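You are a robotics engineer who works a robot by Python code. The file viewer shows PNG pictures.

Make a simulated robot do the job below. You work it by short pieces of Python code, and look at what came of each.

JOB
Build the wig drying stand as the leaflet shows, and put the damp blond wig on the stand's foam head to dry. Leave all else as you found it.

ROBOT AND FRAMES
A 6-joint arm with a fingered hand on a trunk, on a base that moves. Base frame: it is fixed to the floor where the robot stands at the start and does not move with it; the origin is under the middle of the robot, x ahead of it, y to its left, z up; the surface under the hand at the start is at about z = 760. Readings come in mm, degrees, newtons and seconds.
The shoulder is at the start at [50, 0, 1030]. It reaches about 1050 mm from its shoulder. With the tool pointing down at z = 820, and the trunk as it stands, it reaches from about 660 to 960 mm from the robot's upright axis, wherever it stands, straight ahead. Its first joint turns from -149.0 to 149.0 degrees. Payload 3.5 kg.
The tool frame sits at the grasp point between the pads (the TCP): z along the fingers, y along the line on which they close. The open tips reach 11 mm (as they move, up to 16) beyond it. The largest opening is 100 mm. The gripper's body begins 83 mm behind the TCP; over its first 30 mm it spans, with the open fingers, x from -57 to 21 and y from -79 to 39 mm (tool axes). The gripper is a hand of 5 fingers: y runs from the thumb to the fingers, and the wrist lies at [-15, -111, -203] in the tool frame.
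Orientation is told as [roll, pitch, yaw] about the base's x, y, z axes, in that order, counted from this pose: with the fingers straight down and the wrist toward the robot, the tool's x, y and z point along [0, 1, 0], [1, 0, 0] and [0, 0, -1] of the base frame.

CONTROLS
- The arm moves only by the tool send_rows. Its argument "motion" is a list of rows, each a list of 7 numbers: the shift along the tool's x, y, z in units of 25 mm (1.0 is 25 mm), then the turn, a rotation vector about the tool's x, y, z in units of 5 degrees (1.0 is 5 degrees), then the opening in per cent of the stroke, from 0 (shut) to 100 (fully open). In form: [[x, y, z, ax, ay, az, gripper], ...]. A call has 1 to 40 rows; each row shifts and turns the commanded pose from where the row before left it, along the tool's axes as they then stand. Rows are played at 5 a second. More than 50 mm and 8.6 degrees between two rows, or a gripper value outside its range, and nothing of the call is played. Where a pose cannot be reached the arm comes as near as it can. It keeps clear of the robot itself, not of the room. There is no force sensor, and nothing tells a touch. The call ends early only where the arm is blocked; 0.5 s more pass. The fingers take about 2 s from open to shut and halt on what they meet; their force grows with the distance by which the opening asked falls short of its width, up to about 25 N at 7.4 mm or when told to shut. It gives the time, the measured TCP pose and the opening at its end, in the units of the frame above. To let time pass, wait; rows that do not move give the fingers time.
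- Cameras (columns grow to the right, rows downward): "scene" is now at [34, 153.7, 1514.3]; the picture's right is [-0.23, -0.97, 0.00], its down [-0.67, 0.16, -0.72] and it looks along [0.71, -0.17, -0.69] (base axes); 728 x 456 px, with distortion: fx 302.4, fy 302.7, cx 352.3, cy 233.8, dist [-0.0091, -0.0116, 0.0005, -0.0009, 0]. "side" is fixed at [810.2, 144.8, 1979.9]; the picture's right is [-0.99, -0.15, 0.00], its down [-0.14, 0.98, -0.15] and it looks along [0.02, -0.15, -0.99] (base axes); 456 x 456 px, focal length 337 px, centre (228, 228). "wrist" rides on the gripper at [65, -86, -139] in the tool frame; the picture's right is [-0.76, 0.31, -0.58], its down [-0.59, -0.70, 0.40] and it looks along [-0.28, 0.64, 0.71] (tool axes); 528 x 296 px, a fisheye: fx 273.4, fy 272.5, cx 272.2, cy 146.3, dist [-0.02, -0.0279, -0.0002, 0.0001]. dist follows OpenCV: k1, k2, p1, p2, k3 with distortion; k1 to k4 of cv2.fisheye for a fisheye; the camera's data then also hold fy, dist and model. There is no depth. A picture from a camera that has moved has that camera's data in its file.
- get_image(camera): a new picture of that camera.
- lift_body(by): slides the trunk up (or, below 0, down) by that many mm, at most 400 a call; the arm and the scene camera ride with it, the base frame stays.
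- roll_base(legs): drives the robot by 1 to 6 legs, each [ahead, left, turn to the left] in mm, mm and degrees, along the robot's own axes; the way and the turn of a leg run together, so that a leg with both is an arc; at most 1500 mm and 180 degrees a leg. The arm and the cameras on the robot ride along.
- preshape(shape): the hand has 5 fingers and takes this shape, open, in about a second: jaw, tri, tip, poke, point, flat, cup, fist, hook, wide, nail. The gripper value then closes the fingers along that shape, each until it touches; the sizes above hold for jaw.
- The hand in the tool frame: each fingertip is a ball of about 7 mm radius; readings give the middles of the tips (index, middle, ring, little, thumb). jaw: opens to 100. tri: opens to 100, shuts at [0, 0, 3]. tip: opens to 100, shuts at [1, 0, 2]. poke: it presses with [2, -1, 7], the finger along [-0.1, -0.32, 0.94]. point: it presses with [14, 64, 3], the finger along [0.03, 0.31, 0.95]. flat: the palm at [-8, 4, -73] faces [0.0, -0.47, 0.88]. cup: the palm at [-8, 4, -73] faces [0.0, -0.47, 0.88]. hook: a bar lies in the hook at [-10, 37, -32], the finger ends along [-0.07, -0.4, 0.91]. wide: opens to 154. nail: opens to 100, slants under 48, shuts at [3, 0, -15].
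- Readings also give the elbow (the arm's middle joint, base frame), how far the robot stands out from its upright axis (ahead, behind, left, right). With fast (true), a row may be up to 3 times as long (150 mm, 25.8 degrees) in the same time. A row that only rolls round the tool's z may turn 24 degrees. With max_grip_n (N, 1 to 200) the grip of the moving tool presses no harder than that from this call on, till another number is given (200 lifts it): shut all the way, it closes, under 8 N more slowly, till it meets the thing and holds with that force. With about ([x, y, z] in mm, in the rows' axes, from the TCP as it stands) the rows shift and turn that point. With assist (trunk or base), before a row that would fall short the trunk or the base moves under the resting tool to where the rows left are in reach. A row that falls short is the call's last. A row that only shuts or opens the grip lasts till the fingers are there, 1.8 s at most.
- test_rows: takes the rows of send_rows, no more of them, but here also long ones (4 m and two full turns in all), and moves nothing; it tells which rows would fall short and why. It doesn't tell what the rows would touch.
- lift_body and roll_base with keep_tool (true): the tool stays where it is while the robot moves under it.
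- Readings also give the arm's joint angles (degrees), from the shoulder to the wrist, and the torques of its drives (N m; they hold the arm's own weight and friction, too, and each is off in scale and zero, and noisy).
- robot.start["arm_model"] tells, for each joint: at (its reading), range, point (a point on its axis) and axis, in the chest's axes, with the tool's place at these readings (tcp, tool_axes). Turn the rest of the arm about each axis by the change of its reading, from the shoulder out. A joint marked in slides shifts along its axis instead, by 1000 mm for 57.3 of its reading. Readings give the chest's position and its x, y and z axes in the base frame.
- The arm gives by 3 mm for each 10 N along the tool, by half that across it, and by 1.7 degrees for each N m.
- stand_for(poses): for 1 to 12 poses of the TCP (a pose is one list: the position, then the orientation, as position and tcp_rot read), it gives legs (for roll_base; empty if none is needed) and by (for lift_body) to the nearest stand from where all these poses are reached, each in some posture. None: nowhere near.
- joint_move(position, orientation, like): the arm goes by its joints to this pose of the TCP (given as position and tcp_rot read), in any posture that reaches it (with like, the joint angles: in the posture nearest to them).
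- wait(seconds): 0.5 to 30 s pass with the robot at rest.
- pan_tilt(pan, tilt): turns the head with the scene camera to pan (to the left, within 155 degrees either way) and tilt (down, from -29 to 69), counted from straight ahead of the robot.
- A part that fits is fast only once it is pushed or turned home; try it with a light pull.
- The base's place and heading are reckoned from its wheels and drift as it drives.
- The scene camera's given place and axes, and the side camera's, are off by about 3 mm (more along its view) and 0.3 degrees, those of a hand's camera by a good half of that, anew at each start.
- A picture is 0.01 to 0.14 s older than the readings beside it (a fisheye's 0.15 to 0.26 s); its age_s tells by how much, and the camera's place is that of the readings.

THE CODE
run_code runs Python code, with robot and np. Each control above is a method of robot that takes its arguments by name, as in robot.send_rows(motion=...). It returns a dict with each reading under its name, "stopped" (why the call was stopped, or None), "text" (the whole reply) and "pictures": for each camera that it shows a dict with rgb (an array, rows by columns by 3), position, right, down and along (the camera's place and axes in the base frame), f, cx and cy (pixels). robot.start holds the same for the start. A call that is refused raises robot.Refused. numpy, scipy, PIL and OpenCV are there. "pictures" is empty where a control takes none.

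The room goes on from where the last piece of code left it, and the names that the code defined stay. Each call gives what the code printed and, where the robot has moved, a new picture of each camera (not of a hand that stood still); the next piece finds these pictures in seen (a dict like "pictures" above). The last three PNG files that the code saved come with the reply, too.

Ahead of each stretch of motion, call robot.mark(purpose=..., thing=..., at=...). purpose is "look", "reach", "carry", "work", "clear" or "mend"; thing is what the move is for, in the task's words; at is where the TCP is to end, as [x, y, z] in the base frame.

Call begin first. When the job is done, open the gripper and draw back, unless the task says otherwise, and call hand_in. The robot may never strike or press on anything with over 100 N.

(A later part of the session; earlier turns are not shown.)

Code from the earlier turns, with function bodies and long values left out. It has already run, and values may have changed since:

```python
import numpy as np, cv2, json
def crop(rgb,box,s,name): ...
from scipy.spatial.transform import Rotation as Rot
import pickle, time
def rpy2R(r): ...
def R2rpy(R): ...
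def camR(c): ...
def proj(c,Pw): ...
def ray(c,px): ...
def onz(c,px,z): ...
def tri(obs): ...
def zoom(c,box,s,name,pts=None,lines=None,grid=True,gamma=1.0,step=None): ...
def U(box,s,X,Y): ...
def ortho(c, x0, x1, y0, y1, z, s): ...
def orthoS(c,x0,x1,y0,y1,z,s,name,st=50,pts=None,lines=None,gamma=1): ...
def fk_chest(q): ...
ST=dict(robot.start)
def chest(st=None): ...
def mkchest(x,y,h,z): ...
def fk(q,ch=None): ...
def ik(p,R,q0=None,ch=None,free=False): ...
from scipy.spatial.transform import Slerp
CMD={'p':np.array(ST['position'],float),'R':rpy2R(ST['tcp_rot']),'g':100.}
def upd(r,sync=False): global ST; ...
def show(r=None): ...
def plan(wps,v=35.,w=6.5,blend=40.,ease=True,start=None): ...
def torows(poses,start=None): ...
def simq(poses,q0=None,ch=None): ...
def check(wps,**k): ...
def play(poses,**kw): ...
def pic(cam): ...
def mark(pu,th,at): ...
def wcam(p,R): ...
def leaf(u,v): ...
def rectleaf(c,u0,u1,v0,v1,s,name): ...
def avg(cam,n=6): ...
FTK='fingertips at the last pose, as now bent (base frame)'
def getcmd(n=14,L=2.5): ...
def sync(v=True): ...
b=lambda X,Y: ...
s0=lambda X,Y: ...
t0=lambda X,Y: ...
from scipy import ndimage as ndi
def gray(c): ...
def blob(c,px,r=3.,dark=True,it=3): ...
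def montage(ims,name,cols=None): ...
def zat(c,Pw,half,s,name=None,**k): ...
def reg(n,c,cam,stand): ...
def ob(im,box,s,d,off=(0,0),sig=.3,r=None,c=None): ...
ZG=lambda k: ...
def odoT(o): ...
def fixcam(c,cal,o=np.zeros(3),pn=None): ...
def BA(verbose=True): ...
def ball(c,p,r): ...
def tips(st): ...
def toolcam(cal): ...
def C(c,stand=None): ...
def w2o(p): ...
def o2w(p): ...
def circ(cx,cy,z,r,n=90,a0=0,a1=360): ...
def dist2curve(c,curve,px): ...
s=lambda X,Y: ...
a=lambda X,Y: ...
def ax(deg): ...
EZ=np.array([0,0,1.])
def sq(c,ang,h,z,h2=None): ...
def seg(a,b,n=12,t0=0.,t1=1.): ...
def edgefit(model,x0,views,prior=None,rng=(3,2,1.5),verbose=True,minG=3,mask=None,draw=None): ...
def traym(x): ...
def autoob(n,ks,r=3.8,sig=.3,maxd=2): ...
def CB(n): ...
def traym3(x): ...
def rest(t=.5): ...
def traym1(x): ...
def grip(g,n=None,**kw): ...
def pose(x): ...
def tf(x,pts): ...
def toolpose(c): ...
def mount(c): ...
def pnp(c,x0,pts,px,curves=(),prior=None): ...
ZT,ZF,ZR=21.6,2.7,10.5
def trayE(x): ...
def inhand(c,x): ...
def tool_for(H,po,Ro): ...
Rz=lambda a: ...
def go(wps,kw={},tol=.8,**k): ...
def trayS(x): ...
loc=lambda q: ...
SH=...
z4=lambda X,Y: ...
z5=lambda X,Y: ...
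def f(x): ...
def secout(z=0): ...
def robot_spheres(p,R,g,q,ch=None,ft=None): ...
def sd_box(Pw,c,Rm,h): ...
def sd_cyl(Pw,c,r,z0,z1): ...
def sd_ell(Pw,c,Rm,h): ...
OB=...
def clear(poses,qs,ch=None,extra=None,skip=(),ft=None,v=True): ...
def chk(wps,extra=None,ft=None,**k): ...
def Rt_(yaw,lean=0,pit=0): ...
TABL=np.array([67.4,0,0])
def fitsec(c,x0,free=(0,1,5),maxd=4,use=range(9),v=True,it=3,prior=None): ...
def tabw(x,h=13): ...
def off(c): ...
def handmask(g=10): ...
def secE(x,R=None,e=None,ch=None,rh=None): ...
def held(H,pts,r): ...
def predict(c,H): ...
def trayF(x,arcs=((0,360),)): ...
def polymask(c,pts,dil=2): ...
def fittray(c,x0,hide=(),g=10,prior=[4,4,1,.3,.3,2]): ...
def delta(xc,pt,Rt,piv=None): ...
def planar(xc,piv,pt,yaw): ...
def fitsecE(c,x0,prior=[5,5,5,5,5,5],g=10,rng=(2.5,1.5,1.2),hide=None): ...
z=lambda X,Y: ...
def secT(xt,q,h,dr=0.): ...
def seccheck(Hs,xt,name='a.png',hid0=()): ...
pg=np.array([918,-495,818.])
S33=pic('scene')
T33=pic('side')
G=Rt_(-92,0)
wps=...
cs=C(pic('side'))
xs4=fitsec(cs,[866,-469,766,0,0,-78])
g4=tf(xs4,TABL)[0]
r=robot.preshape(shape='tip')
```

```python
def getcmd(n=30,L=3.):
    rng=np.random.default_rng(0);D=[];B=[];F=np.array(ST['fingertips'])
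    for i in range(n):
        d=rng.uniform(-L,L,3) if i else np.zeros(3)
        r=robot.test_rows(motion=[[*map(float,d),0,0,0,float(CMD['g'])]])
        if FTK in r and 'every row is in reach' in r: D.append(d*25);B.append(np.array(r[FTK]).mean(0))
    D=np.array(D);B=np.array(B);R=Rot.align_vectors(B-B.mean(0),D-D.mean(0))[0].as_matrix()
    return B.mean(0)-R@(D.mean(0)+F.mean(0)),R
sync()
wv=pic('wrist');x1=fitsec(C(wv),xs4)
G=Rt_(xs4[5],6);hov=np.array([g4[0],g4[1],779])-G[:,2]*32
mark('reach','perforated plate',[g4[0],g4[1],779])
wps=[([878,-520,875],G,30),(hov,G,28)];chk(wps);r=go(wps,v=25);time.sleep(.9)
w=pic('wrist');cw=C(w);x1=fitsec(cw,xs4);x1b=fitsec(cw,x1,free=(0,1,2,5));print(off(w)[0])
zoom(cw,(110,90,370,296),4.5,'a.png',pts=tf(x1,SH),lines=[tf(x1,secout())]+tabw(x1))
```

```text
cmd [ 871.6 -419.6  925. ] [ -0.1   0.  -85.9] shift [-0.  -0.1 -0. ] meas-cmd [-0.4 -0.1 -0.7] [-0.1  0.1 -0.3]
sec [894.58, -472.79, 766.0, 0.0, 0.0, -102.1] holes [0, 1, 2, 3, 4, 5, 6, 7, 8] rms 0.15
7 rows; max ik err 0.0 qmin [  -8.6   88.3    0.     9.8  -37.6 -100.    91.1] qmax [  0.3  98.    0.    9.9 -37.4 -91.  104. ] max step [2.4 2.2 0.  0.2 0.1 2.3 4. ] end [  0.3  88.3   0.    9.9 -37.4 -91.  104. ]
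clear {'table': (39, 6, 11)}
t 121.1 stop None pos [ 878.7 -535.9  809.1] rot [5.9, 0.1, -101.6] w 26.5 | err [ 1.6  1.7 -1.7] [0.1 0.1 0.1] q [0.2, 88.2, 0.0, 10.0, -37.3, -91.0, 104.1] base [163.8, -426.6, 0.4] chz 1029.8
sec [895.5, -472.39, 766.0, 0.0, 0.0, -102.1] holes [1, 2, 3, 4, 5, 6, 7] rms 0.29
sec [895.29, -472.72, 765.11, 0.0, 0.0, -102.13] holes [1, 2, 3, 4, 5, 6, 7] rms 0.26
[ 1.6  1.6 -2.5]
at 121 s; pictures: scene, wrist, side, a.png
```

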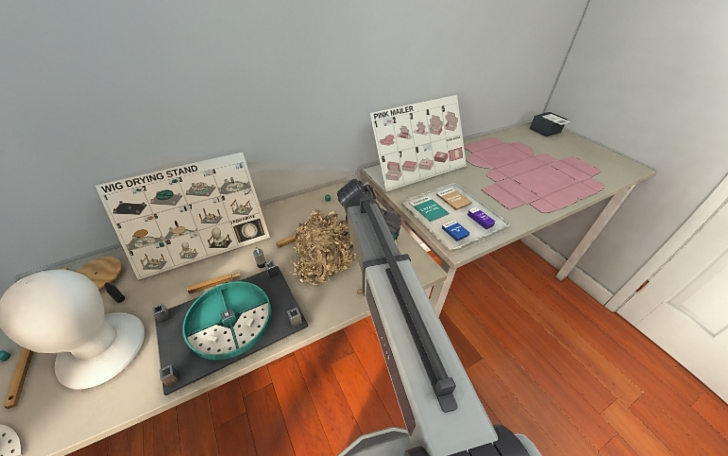

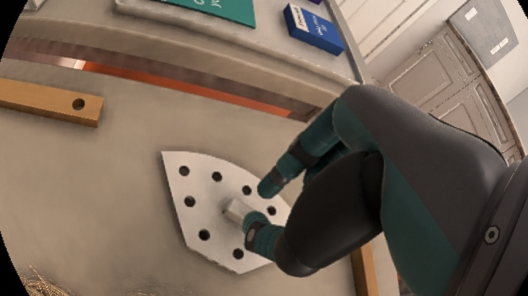

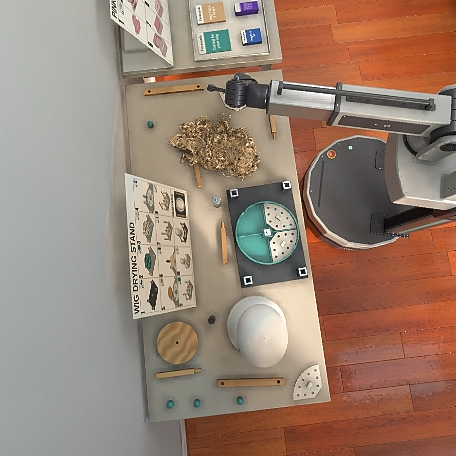

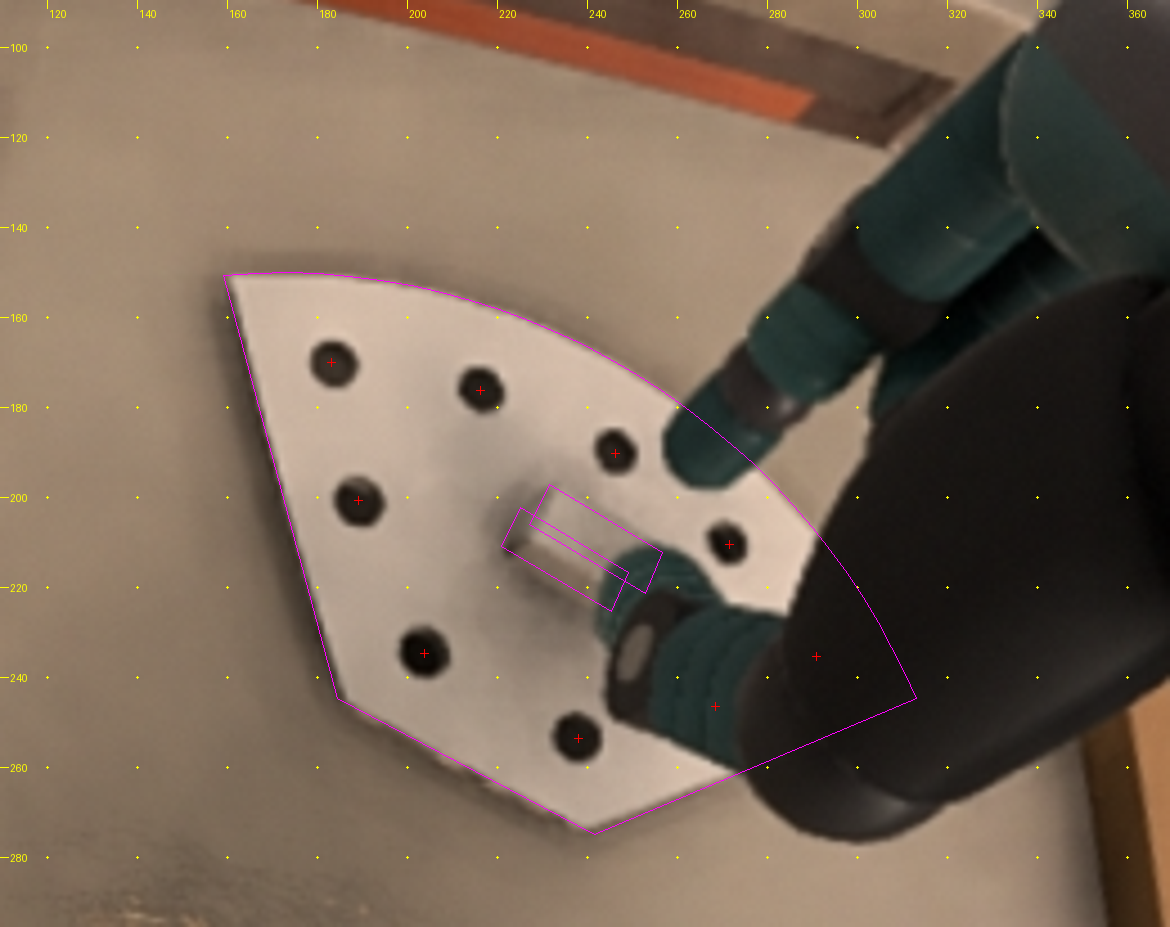

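```python
r=rest();print(r['fingertips'])
```

```text
t 121.6 stop None pos [ 877.3 -537.   809.9] rot [5.9, 0.1, -101.6] w 23.6 | err [ 0.2  0.6 -0.9] [0.1 0.1 0.1] q [0.2, 88.3, 0.0, 9.9, -37.3, -91.0, 104.0] base [163.8, -426.6, 0.4] chz 1029.8
[[0.1, 21.1, 4.2], [-9.4, -11.4, -32.9], [-23.4, -17.4, -40.3], [-32.7, -14.8, -48.9], [-0.2, -22.1, 3.0]]
at 122 s; pictures: scene, wrist, side
```

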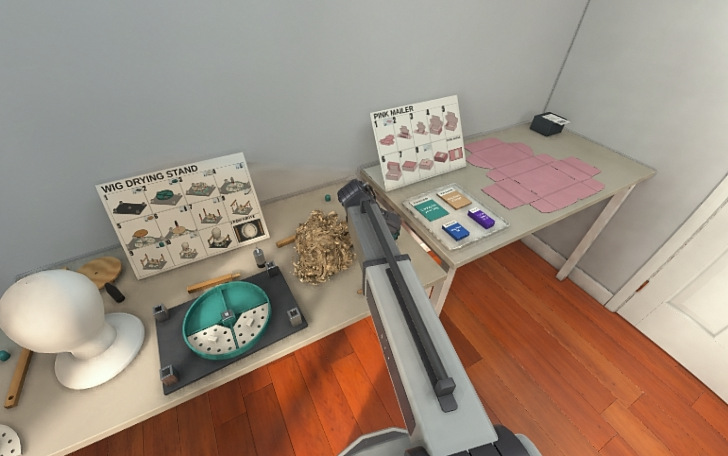

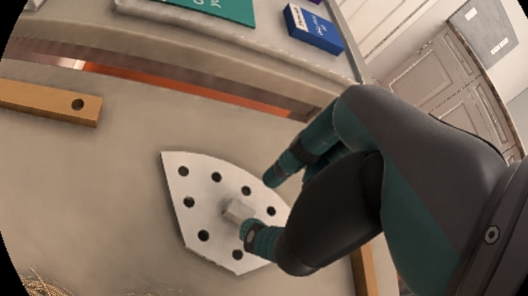

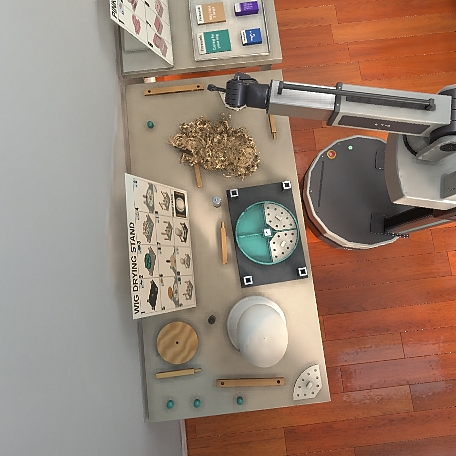

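```python
w=pic('wrist');cw=C(w);x1=fitsec(cw,x1)
o=(off(w)[0]+np.array(ST['position'])-CMD['p'])/2;print(o)
t=tf(x1,TABL)[0];t[2]=774.6
G1=Rt_(x1[5],6);pg=t-G1@np.array([.5,.6,3.2])-o
r=go([(pg-G1[:,2]*10,G1,28),(pg,G1,24)],v=11,blend=5)
grip(0,22);rest()
mark('carry','perforated plate',[754,-68,795])
r=go([(pg+[0,0,30],None,0),(pg+[-10,15,95],None,0)],v=22,blend=10);r=rest();print(r['fingertips'])
w=pic('wrist');cw=C(w);p,R=toolpose(w)
x0=np.r_[x1[:3]+(p-pg-o),0,0,x1[5]]
def secsearch(c,x0,g=10):
    """coarse search over the turn about the tab, scored by the edges"""
    gr=ndi.gaussian_filter(gray(c),.8);gm=ndi.gaussian_filter(np.hypot(*np.gradient(gr)),.7);gm=np.minimum(gm,np.percentile(gm,93));m=handmask(g);piv=TABL+9*EZ;a=tf(x0,piv)[0];L=np.vstack([e[0] for e in secE(np.zeros(6))[:12]])[::2];best=[]
    R0_=pose(x0)[1]
    for rv in np.random.default_rng(1).normal(size=(5000,6))*[5,5,6,1.5,1.5,1.5]:
        Rr=R0_@Rot.from_rotvec(np.radians(rv[:3])).as_matrix();q=proj(c,a+rv[3:]+(L-piv)@Rr.T);qi=np.clip(q.round().astype(int),0,[527,295]);ok=~m[qi[:,1],qi[:,0]]
        best.append((gm[qi[ok,1],qi[ok,0]].mean(),np.r_[a+rv[3:]-Rr@piv,Rot.from_matrix(Rr).as_euler('xyz',degrees=True)]))
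    return max(best,key=lambda b:b[0])[1]
x2=fitsecE(cw,secsearch(cw,x0),rng=(3,2,1.5,1.2));Hs=inhand(w,x2);print(Hs[0]+Hs[1]@(TABL+8*EZ))
zoom(cw,(110,100,370,296),5,'a.png',lines=[e[0] for e in secE(x2)]+tabw(x2))
```

```text
sec [894.87, -474.45, 766.0, 0.0, 0.0, -102.04] holes [1, 2, 3, 4, 5, 6, 7] rms 0.31
[ 0.7  0.1 -0.7]
t 122.8 stop None pos [ 878.  -539.2  779.6] rot [6.0, 0.0, -102.2] w 22.5 | err [-1.4  0.5  1.2] [ 0.   0.  -0.2] q [0.4, 85.5, 0.0, 10.1, -37.3, -89.0, 105.9] base [163.8, -426.6, 0.4] chz 1029.8
t 124.5 stop None pos [ 878.1 -539.2  779.9] rot [6.0, 0.0, -102.1] w 5.5 | err [-1.3  0.5  1.5] [-0.   0.  -0.1] q [0.4, 85.5, 0.0, 10.1, -37.3, -89.0, 105.9] base [163.8, -426.6, 0.4] chz 1029.8
tips [[1.3, 12.7, 2.9], [-9.6, -12.4, -36.0], [-23.6, -17.8, -45.3], [-30.6, -16.0, -55.4], [-0.1, -7.8, 3.3]]
t 125.0 stop None pos [ 878.1 -539.2  779.9] rot [6.0, 0.0, -102.1] w 5.1 | err [-1.3  0.5  1.5] [-0.   0.  -0.1] q [0.4, 85.5, 0.0, 10.1, -37.3, -89.0, 105.9] base [163.8, -426.6, 0.4] chz 1029.8
t 126.6 stop None pos [ 868.3 -526.5  873.3] rot [6.1, 0.0, -102.1] w 5.4 | err [-1.1 -1.8 -0.1] [-0.  -0.1 -0.1] q [-0.7, 93.8, 0.0, 9.6, -37.5, -96.2, 101.8] base [163.8, -426.6, 0.4] chz 1029.8
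t 127.1 stop None pos [ 868.3 -526.6  872.8] rot [6.0, 0.0, -102.1] w 5.4 | err [-1.1 -1.9 -0.6] [-0.   0.  -0.1] q [-0.7, 93.7, 0.0, 9.6, -37.5, -96.2, 101.8] base [163.8, -426.6, 0.4] chz 1029.8
[[1.3, 12.7, 2.9], [-7.7, -15.6, -47.2], [-22.3, -19.3, -55.4], [-31.7, -16.1, -64.1], [-0.4, -8.3, 1.4]]
fit [880.14, -463.86, 858.41, -0.18, -0.17, -99.02] sd [0.29, 0.19, 0.65, 0.37, 0.27, 0.19] n 82 med px 0.19
[0.6 3.8 4.4]
at 127 s; pictures: scene, wrist, side, a.png
```

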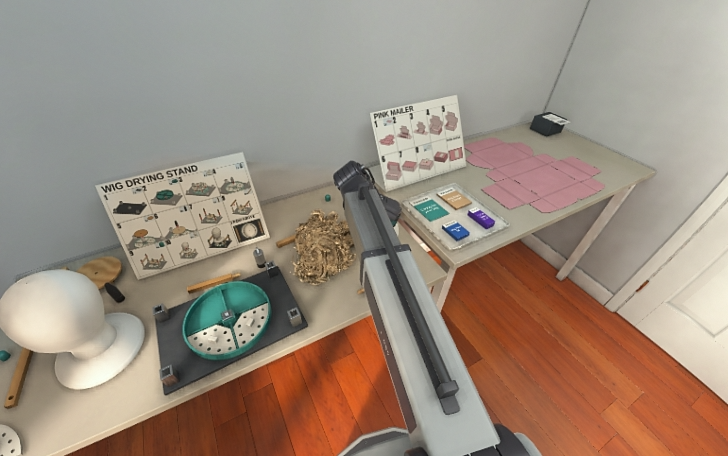

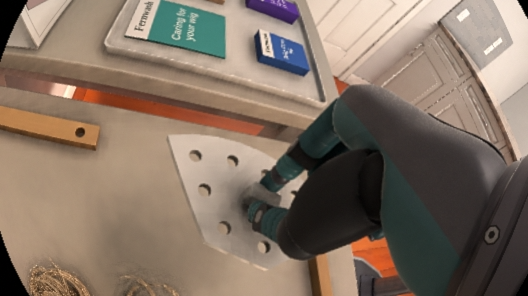

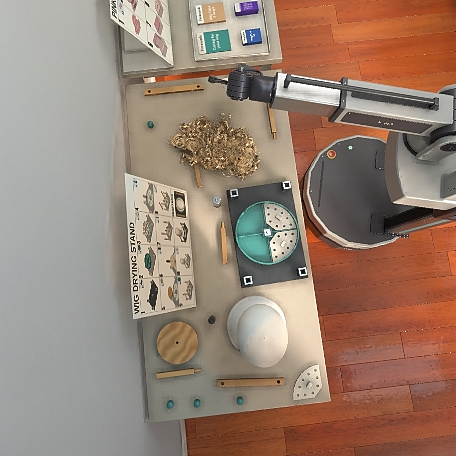

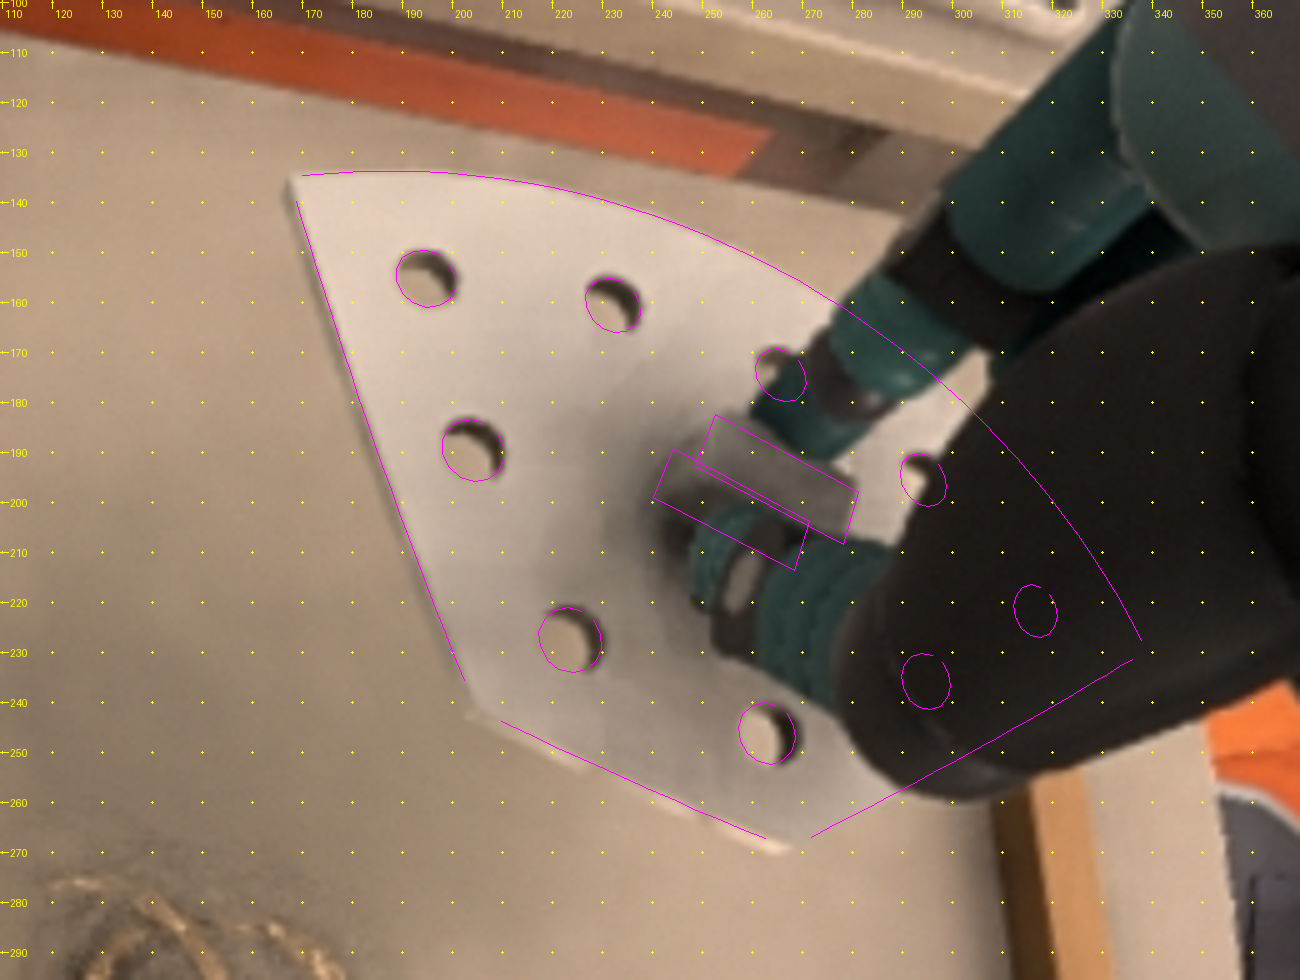

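```python
OB['wig']=lambda X:sd_ell(X,np.array([890.,-340,761]),Rz(-5),np.array([160,110,105.]))
xt=np.array([694,-36.7,775,0,0,17.])
p,R=tool_for(Hs,*secT(xt,-45,36,-1));print(p,R2rpy(R))
Rm=Slerp([0,1],Rot.from_matrix([CMD['R'],R]))
wps=[([850,-440,915],Rm(.15).as_matrix(),0),([785,-180,905],Rm(.8).as_matrix(),0),(p+[0,-5,30],R,0),(p,R,0)]
ex=held(Hs,secout(-2)[::3],3);chk(wps,extra=ex,v=30,w=5)
r=go(wps,v=30,w=5);rest()
def seccheck(Hs,xt,name='a.png',search=False):
    w=pic('wrist');cw=C(w);x=predict(w,Hs)
    if search:x=secsearch(cw,x)
    x=fitsecE(cw,x,rng=(4,2.5,1.5,1.2));x=fitsecE(cw,x,rng=(2,1.2));xt=fittray(cw,xt,[tf(x,np.vstack([secout(),secout(-5)]))],prior=[4,4,2,.3,.3,.4])
    q=((x[5]-xt[5])//90)*90+45;Rq=Rz(xt[5]+q);l=(tf(x,[[0,0,0],[78,-73,0],[78,73,0],[107,0,0]])-xt[:3])@Rq
    print('quadrant',q,'apex',l[0],'yaw err %.2f'%(x[5]-xt[5]-q),'corner heights',l[1:,2])
    zoom(cw,(70,60,370,296),4.5,name,lines=[e[0] for e in secE(x)]+[e[0] for e in trayF(xt)][1:]);return w,x,xt,inhand(w,x)
w,x2,xt,Hs=seccheck(Hs,xt,search=True)
```

```text
[748.8 -66.8 823.3] [  6.3   0.2 -31.2]
20 rows; max ik err 0.0 qmin [-41.7  89.3   0.    4.4 -37.8 -97.4  78.4] qmax [ -1.9  98.1   0.    9.3 -34.2 -74.6 101.2] max step [2.5 1.9 0.  0.6 0.5 1.8 2. ] end [-41.7  89.3   0.    5.1 -34.8 -74.6  80.4]
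clear {'sockets': (43, 16, 39), 'stud': (26, 19, 34), 'wig': (27, 7, 43)}
t 131.6 stop None pos [749.  -67.  824.9] rot [6.2, 0.1, -31.3] w 5.5 | err [ 0.2 -0.2  1.6] [-0.2  0.  -0.1] q [-41.5, 89.5, 0.0, 5.1, -34.6, -74.7, 80.3] base [163.8, -426.6, 0.4] chz 1029.8
t 132.1 stop None pos [749.  -67.6 822.9] rot [6.2, 0.1, -31.3] w 4.8 | err [ 0.2 -0.8 -0.4] [-0.2  0.  -0.1] q [-41.5, 89.5, 0.0, 5.1, -34.6, -74.6, 80.3] base [163.8, -426.6, 0.4] chz 1029.8
fit [693.25, -35.69, 813.58, -0.02, 0.39, -29.7] sd [0.09, 0.19, 0.39, 0.29, 0.2, 0.14] n 93 med px 0.15
fit [693.25, -35.68, 813.61, -0.03, 0.41, -29.7] sd [0.09, 0.19, 0.39, 0.29, 0.2, 0.14] n 93 med px 0.15
fit [692.24, -38.57, 776.77, 0.23, -0.69, 18.81] sd [0.12, 0.11, 0.23, 0.25, 0.24, 0.14] n 87 med px 0.10
quadrant -45.0 apex [-0.4  3.  36.8] yaw err -3.51 corner heights [36.3 36.3 36.1]
at 132 s; pictures: scene, wrist, side, a.png
```

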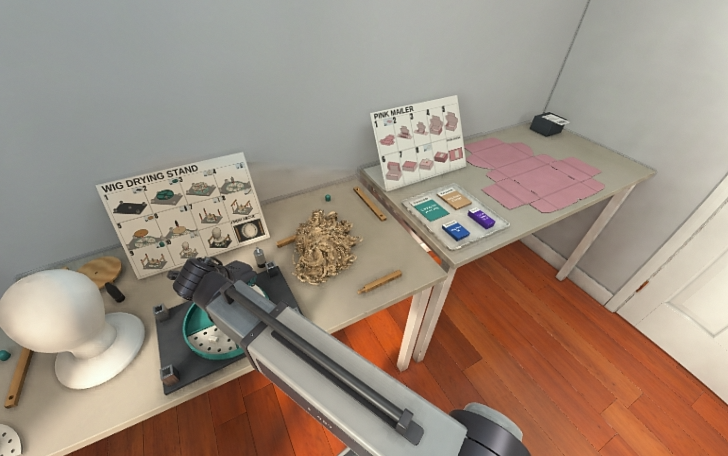

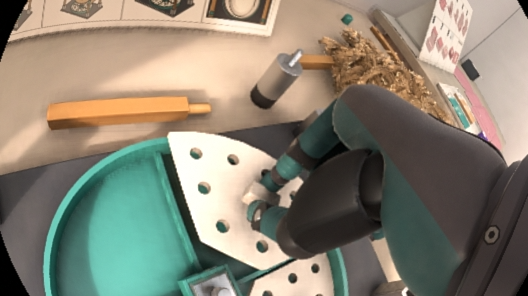

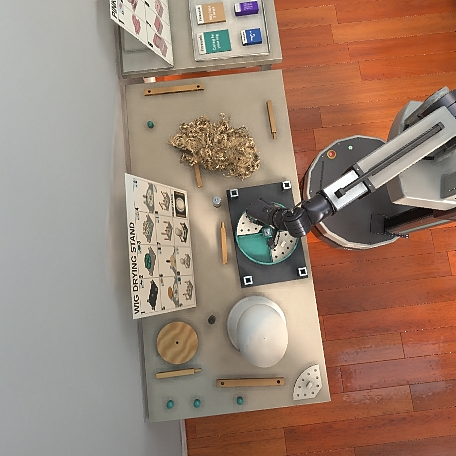

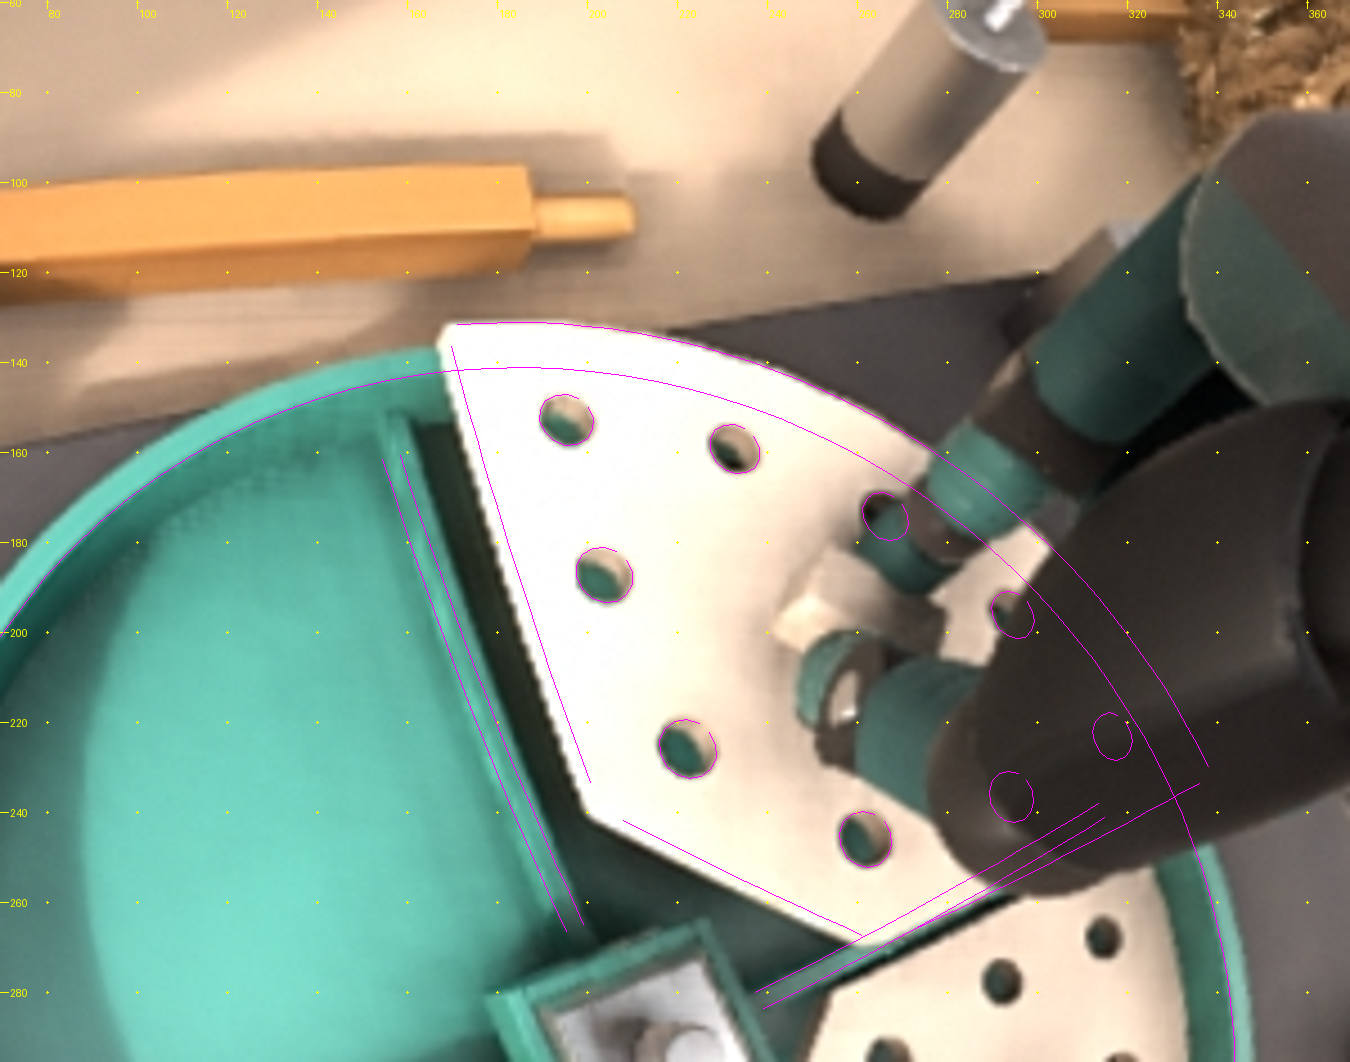

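```python
cw=C(w)
def fittray(c,x0,hide=(),g=10,prior=[3,3,2,.1,.1,.1],rng=(2.5,1.5,1.2)):
    m=handmask(g)
    for h in hide:m|=polymask(c,h)
    def model(x):
        cl=pose(x0)[1].T@(np.array(c['position'])-pose(x0)[0]);E=[(circ(0,0,ZT,112.7,120),0),(circ(0,0,ZT,108.1,120),0)]
        for k in range(4):
            Q=Rz(90*k).T;cq=Q@cl
            E+=[(seg([22,1.5*s,ZR],[100,1.5*s,ZR],16)@Q,0) for s in (1,-1) if cq[1]*s<10]
            E+=[(seg([13.4,-10,ZT],[13.4,10,ZT],6)@Q,0)] if cq[0]<-20 else []
        return [[(tf(x,p),pl) for p,pl in E]]
    x0=np.array(x0,float);x0[3:]=[0,0,17.05]
    return edgefit(model,x0,[c],mask=[m],prior=prior,rng=rng)
xt=fittray(cw,[693.5,-37.5,776,0,0,17],[tf(x2,np.vstack([secout(),secout(-5)]))])
zoom(cw,(35,125,365,296),4.5,'a.png',lines=[e[0] for e in trayF(xt)]+[tf(xt,sq([0,0],0,16,ZT))])
```

```text
fit [692.56, -38.47, 776.38, 0.03, -0.38, 17.01] sd [0.12, 0.05, 0.12, 0.09, 0.2, 0.08] n 82 med px 0.08
at 132 s; pictures: a.png
```

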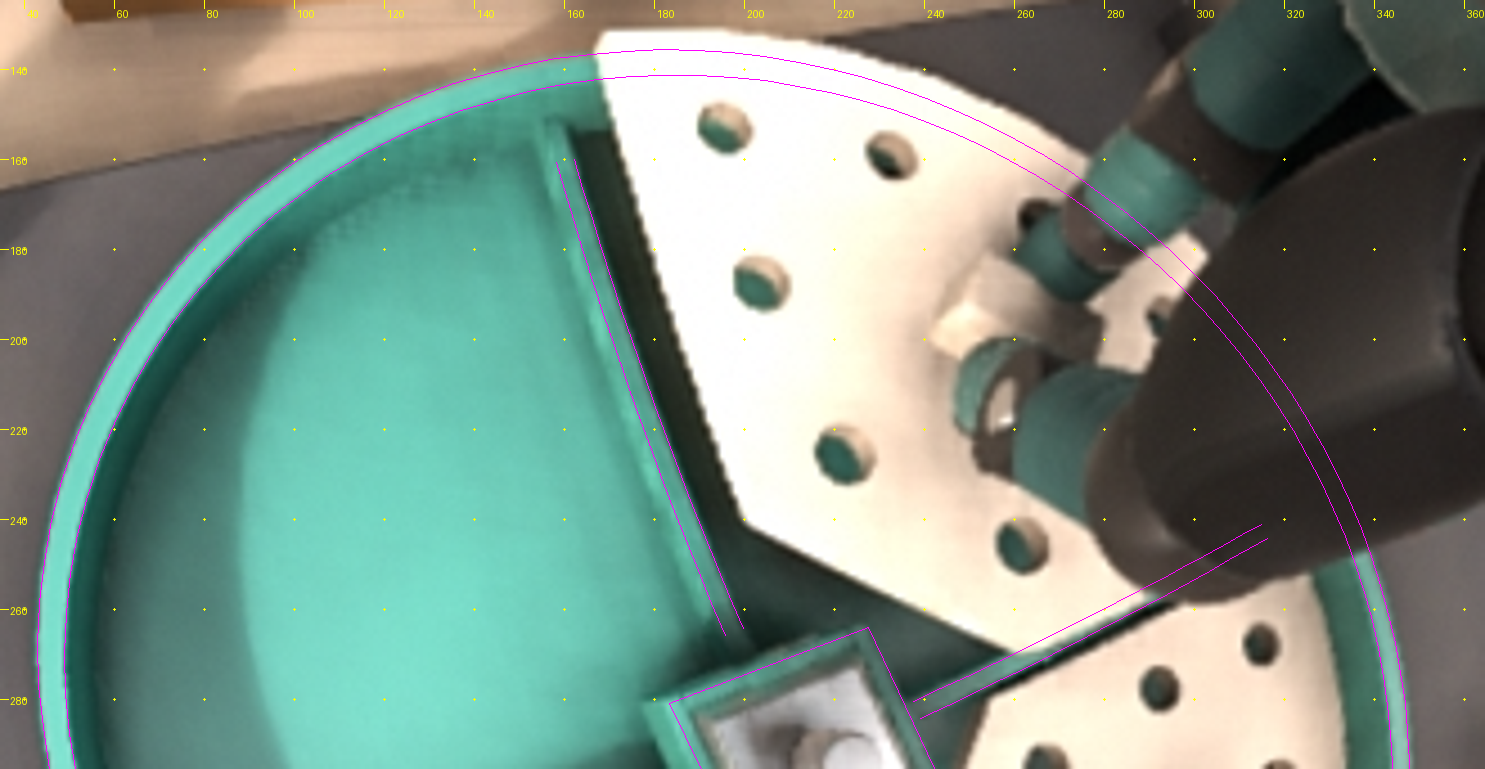

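```python
p1,R1=delta(x2,*secT(xt,-45,32,-1.2));p2,R2=delta(x2,*secT(xt,-45,18.5,-.6))
r=go([(p1,R1,0),(p2,R2,0)],v=5,w=1.5,blend=2);rest()
def seccheck(Hs,xt,name='a.png',search=False):
    w=pic('wrist');cw=C(w);x=predict(w,Hs)
    if search:x=secsearch(cw,x)
    x=fitsecE(cw,x,rng=(4,2.5,1.5,1.2));x=fitsecE(cw,x,rng=(2,1.2));xt=fittray(cw,xt,[tf(x,np.vstack([secout(),secout(-5)]))],rng=(3,2,1.5,1.2))
    q=((x[5]-xt[5])//90)*90+45;Rq=Rz(xt[5]+q);l=(tf(x,[[0,0,0],[78,-73,0],[78,73,0],[107,0,0]])-xt[:3])@Rq
    print('quadrant',q,'apex',l[0],'yaw err %.2f'%(x[5]-xt[5]-q),'corner heights',l[1:,2])
    zoom(cw,(70,60,370,296),4.5,name,lines=[e[0] for e in secE(x)]+[e[0] for e in trayF(xt)][1:]);return w,x,xt,inhand(w,x)
w,x2,xt,Hs=seccheck(Hs,xt)
```

```text
t 133.8 stop None pos [747.9 -67.7 804.8] rot [6.3, -0.3, -29.4] w 4.8 | err [-0.5 -0.  -0.3] [-0.1 -0.   0.1] q [-41.4, 87.5, 0.0, 4.9, -35.0, -71.7, 79.9] base [163.8, -426.6, 0.4] chz 1029.8
t 134.3 stop None pos [748.  -67.9 805.1] rot [6.3, -0.3, -29.4] w 4.8 | err [-0.4 -0.2  0. ] [-0.1 -0.   0.1] q [-41.4, 87.5, 0.0, 4.9, -35.0, -71.8, 79.8] base [163.8, -426.6, 0.4] chz 1029.8
fit [693.07, -36.35, 792.89, 0.38, -0.13, -27.7] sd [0.08, 0.16, 0.35, 0.25, 0.19, 0.12] n 93 med px 0.13
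fit [693.07, -36.35, 792.89, 0.38, -0.13, -27.7] sd [0.08, 0.16, 0.35, 0.25, 0.19, 0.12] n 93 med px 0.13
fit [693.21, -36.33, 775.4, 0.02, -0.34, 16.76] sd [0.11, 0.07, 0.12, 0.09, 0.11, 0.19] n 107 med px 0.10
quadrant -45.0 apex [-0.1 -0.1 17.5] yaw err 0.53 corner heights [17.2 18.2 17.7]
at 134 s; pictures: scene, wrist, side, a.png
```

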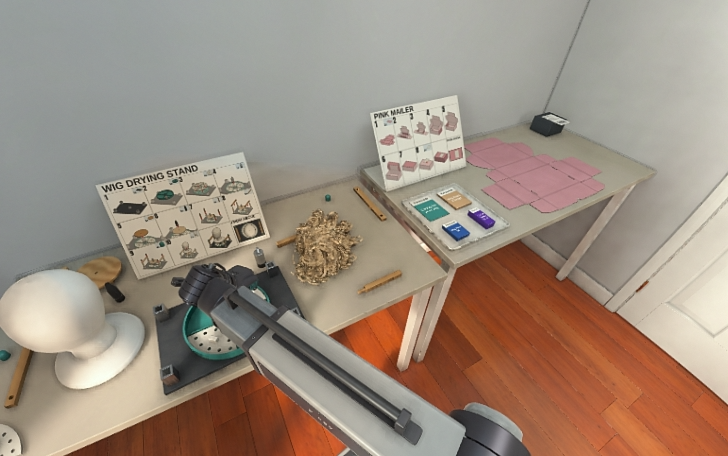

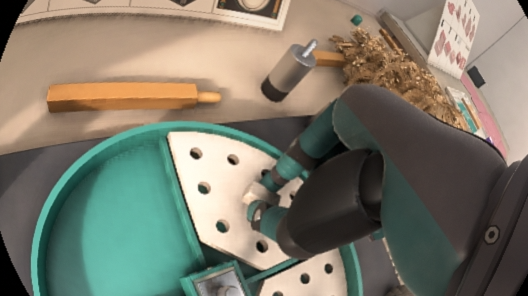

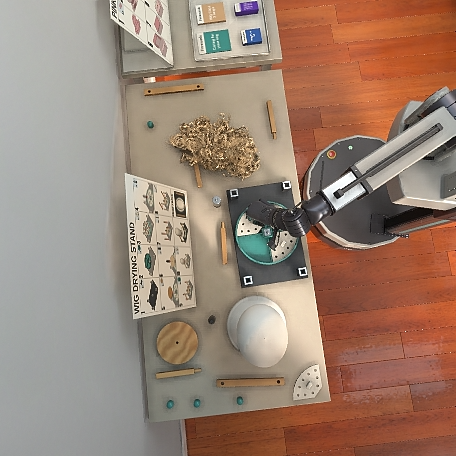

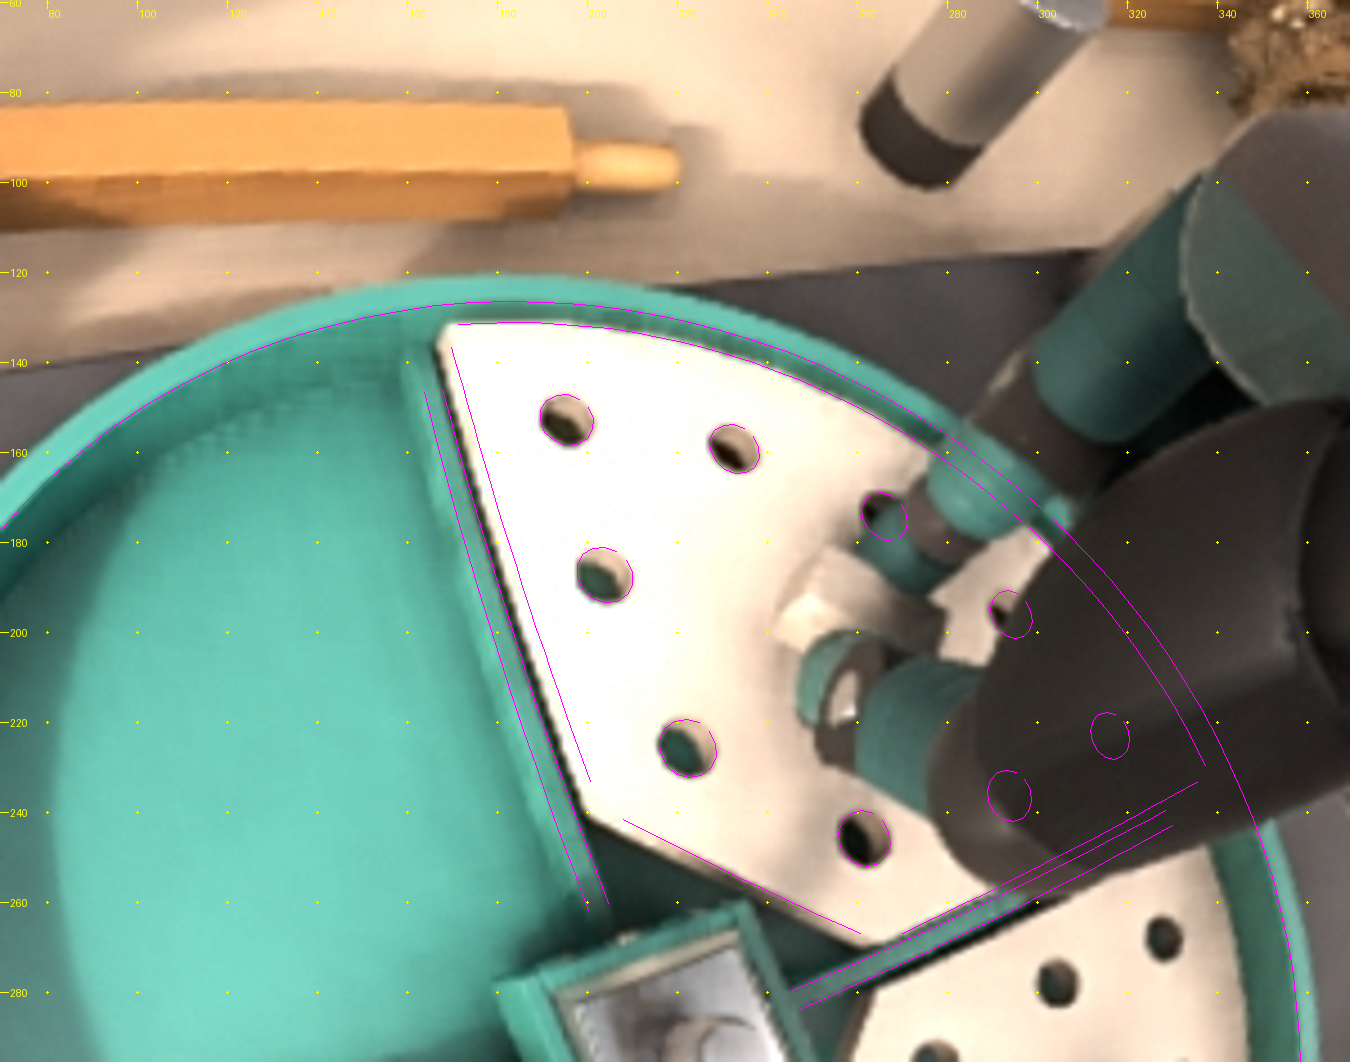

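```python
xt[5]=17.0
p2,R2=delta(x2,*secT(xt,-45,6.5,.4))
r=go([(p2+9*EZ,R2,0),(p2,R2,0)],v=4,w=2,blend=1);rest()
w,x2,xt,Hs=seccheck(Hs,xt);WA=w
```

```text
t 135.4 stop None pos [748.1 -68.1 796.5] rot [5.9, -0.2, -29.7] w 4.8 | err [-0.7 -0.1  2.6] [-0.1 -0.   0.1] q [-41.5, 86.6, 0.0, 5.0, -35.3, -71.5, 80.5] base [163.8, -426.6, 0.4] chz 1029.9
t 135.9 stop None pos [748.3 -68.2 796.6] rot [5.9, -0.2, -29.7] w 4.8 | err [-0.5 -0.2  2.7] [-0.1 -0.   0.1] q [-41.5, 86.6, 0.0, 5.0, -35.3, -71.5, 80.5] base [163.8, -426.6, 0.4] chz 1029.4
fit [692.44, -36.14, 784.53, 0.36, -0.72, -28.19] sd [0.09, 0.16, 0.34, 0.26, 0.19, 0.13] n 93 med px 0.14
fit [692.44, -36.14, 784.53, 0.36, -0.72, -28.19] sd [0.09, 0.16, 0.34, 0.26, 0.19, 0.13] n 93 med px 0.14
fit [693.18, -36.1, 776.04, -0.71, -0.08, 15.55] sd [0.16, 0.12, 0.19, 0.19, 0.11, 0.31] n 104 med px 0.12
quadrant -45.0 apex [-0.6 -0.4  8.5] yaw err 1.26 corner heights [9.  9.9 9.8]
at 136 s; pictures: scene, wrist, side, a.png
```

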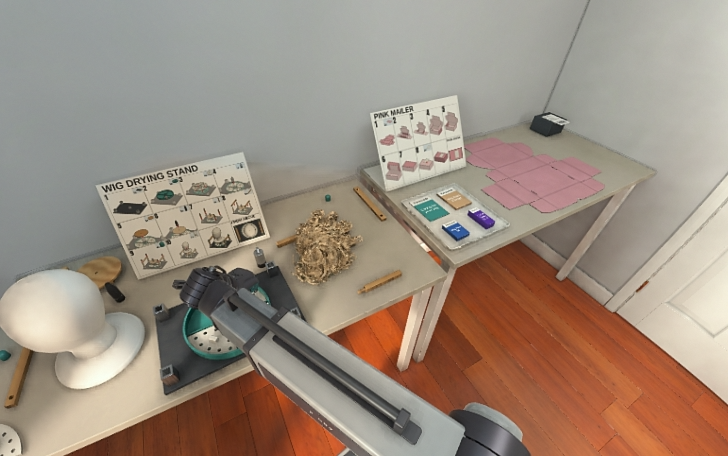

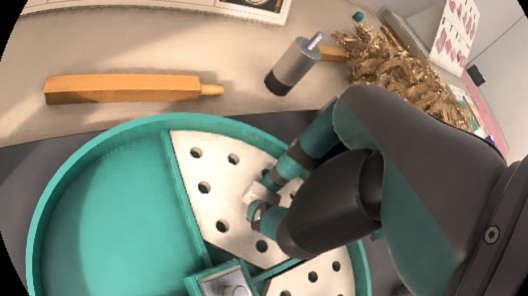

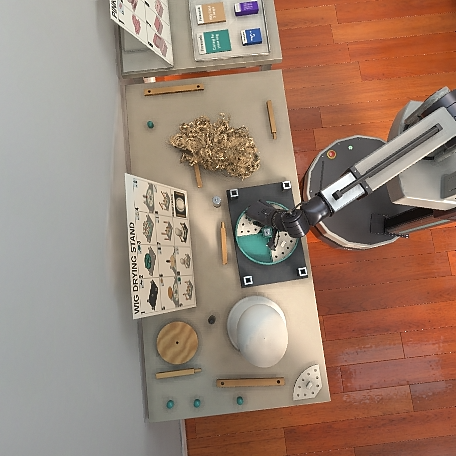

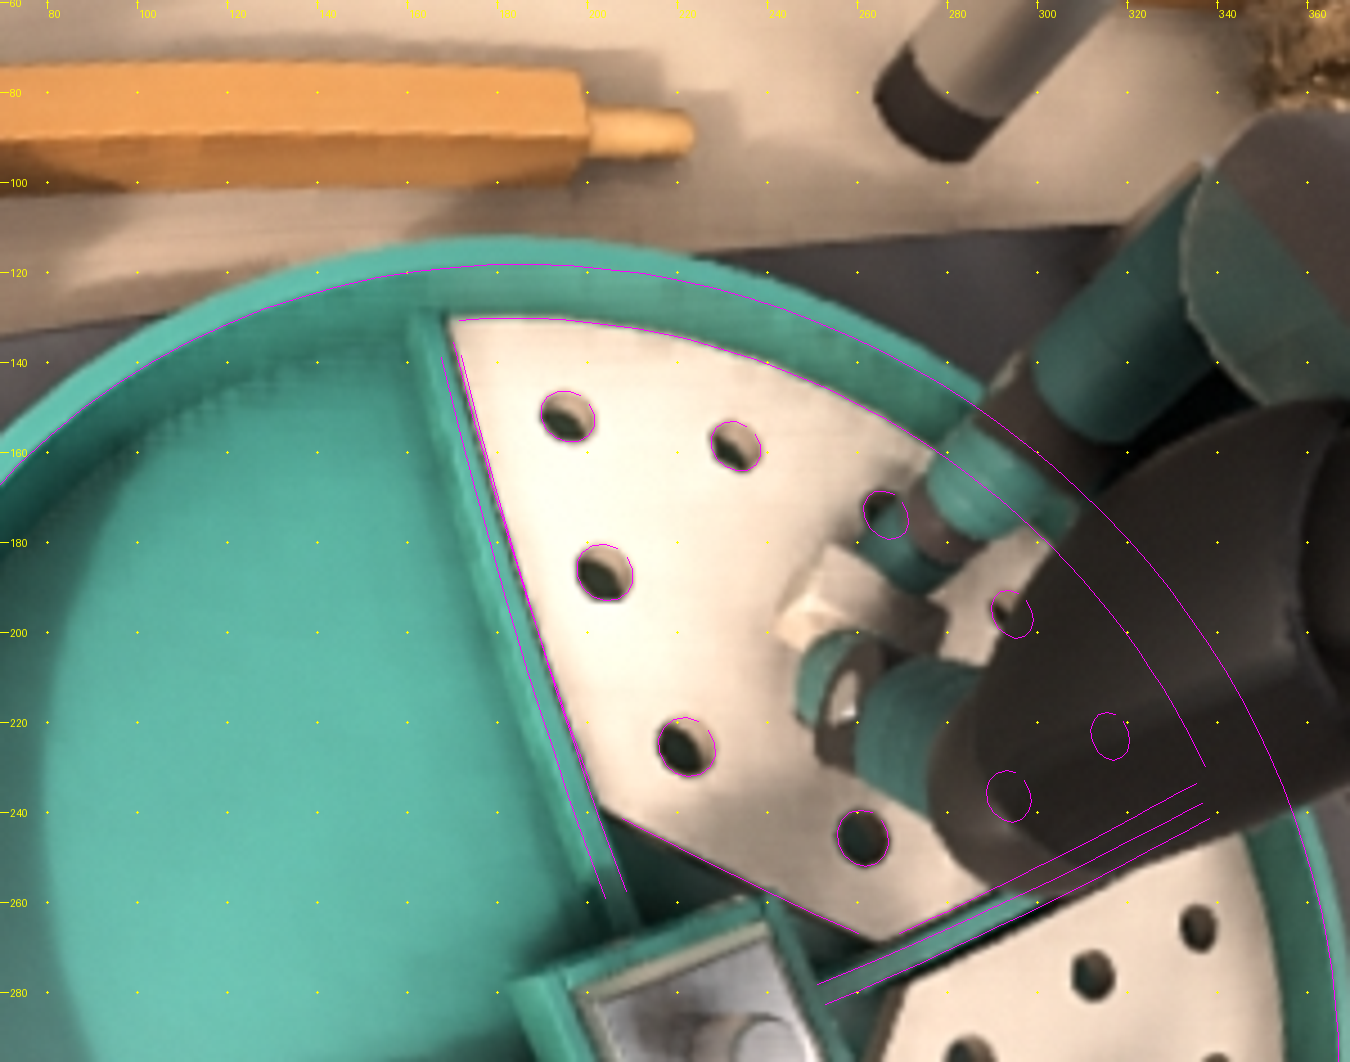

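```python
mark('clear','perforated plate',CMD['p']+50*EZ)
r=go([(CMD['p']+2.5*EZ,None,26)],v=3,ease=False);grip(28)
pp=CMD['p'].copy();G=Rt_(-37,5)
wps=[(pp+[0,0,50],None,28),([600,10,880],G,28)]
chk(wps)
def chkroll(d,p=None,R=None,g=None,extra=None,dz=0,n=15):
    p=CMD['p'] if p is None else np.array(p,float);R=CMD['R'] if R is None else R;g=CMD['g'] if g is None else g
    q,e=ik(p,R);c,Rc=chest();best={}
    for t in np.linspace(0,1,n):
        dd=np.array([d[0],d[1],dz])*t
        b=clear([(p+dd,R,g)],[q],ch=(c+dd,Rc),extra=extra,v=False)
        for k,v_ in b.items():
            if k not in best or v_[0]<best[k][0]:best[k]=(v_[0],round(t,2),v_[2])
    print('roll clear',{k:b for k,b in best.items() if b[0]<70})
chkroll([-164,427],[600,10,880],G,28)
```

```text
t 136.6 stop None pos [748.8 -67.9 796.8] rot [5.9, -0.2, -29.7] w 9.2 | err [0.  0.1 0.4] [-0.1 -0.   0.1] q [-41.4, 86.7, 0.0, 5.0, -35.2, -71.6, 80.4] base [163.8, -426.6, 0.4] chz 1029.3
t 137.7 stop None pos [748.7 -67.9 796.8] rot [5.9, -0.1, -29.7] w 26.7 | err [-0.1  0.1  0.4] [-0.1  0.1  0.1] q [-41.4, 86.7, 0.0, 5.0, -35.2, -71.6, 80.4] base [163.8, -426.6, 0.4] chz 1029.4
tips [[0.4, 20.9, 3.7], [-8.0, -12.9, -33.4], [-24.2, -16.7, -40.6], [-33.3, -15.7, -50.3], [-0.3, -22.2, 2.4]]
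8 rows; max ik err 0.0 qmin [-59.1  88.2   0.    4.  -37.4 -94.1  78.4] qmax [-41.6  95.3   0.    5.  -34.5 -72.9  94.9] max step [3.5 2.5 0.  0.3 0.8 3.7 3.5] end [-59.1  95.3   0.    4.1 -37.4 -94.1  94.9]
clear {'table': (40, 0, 11), 'stud': (25, 0, 13)}
roll clear {'head': (69, np.float64(0.57), 16), 'sockets': (52, np.float64(0.14), 11)}
at 138 s; pictures: scene, wrist, side
```

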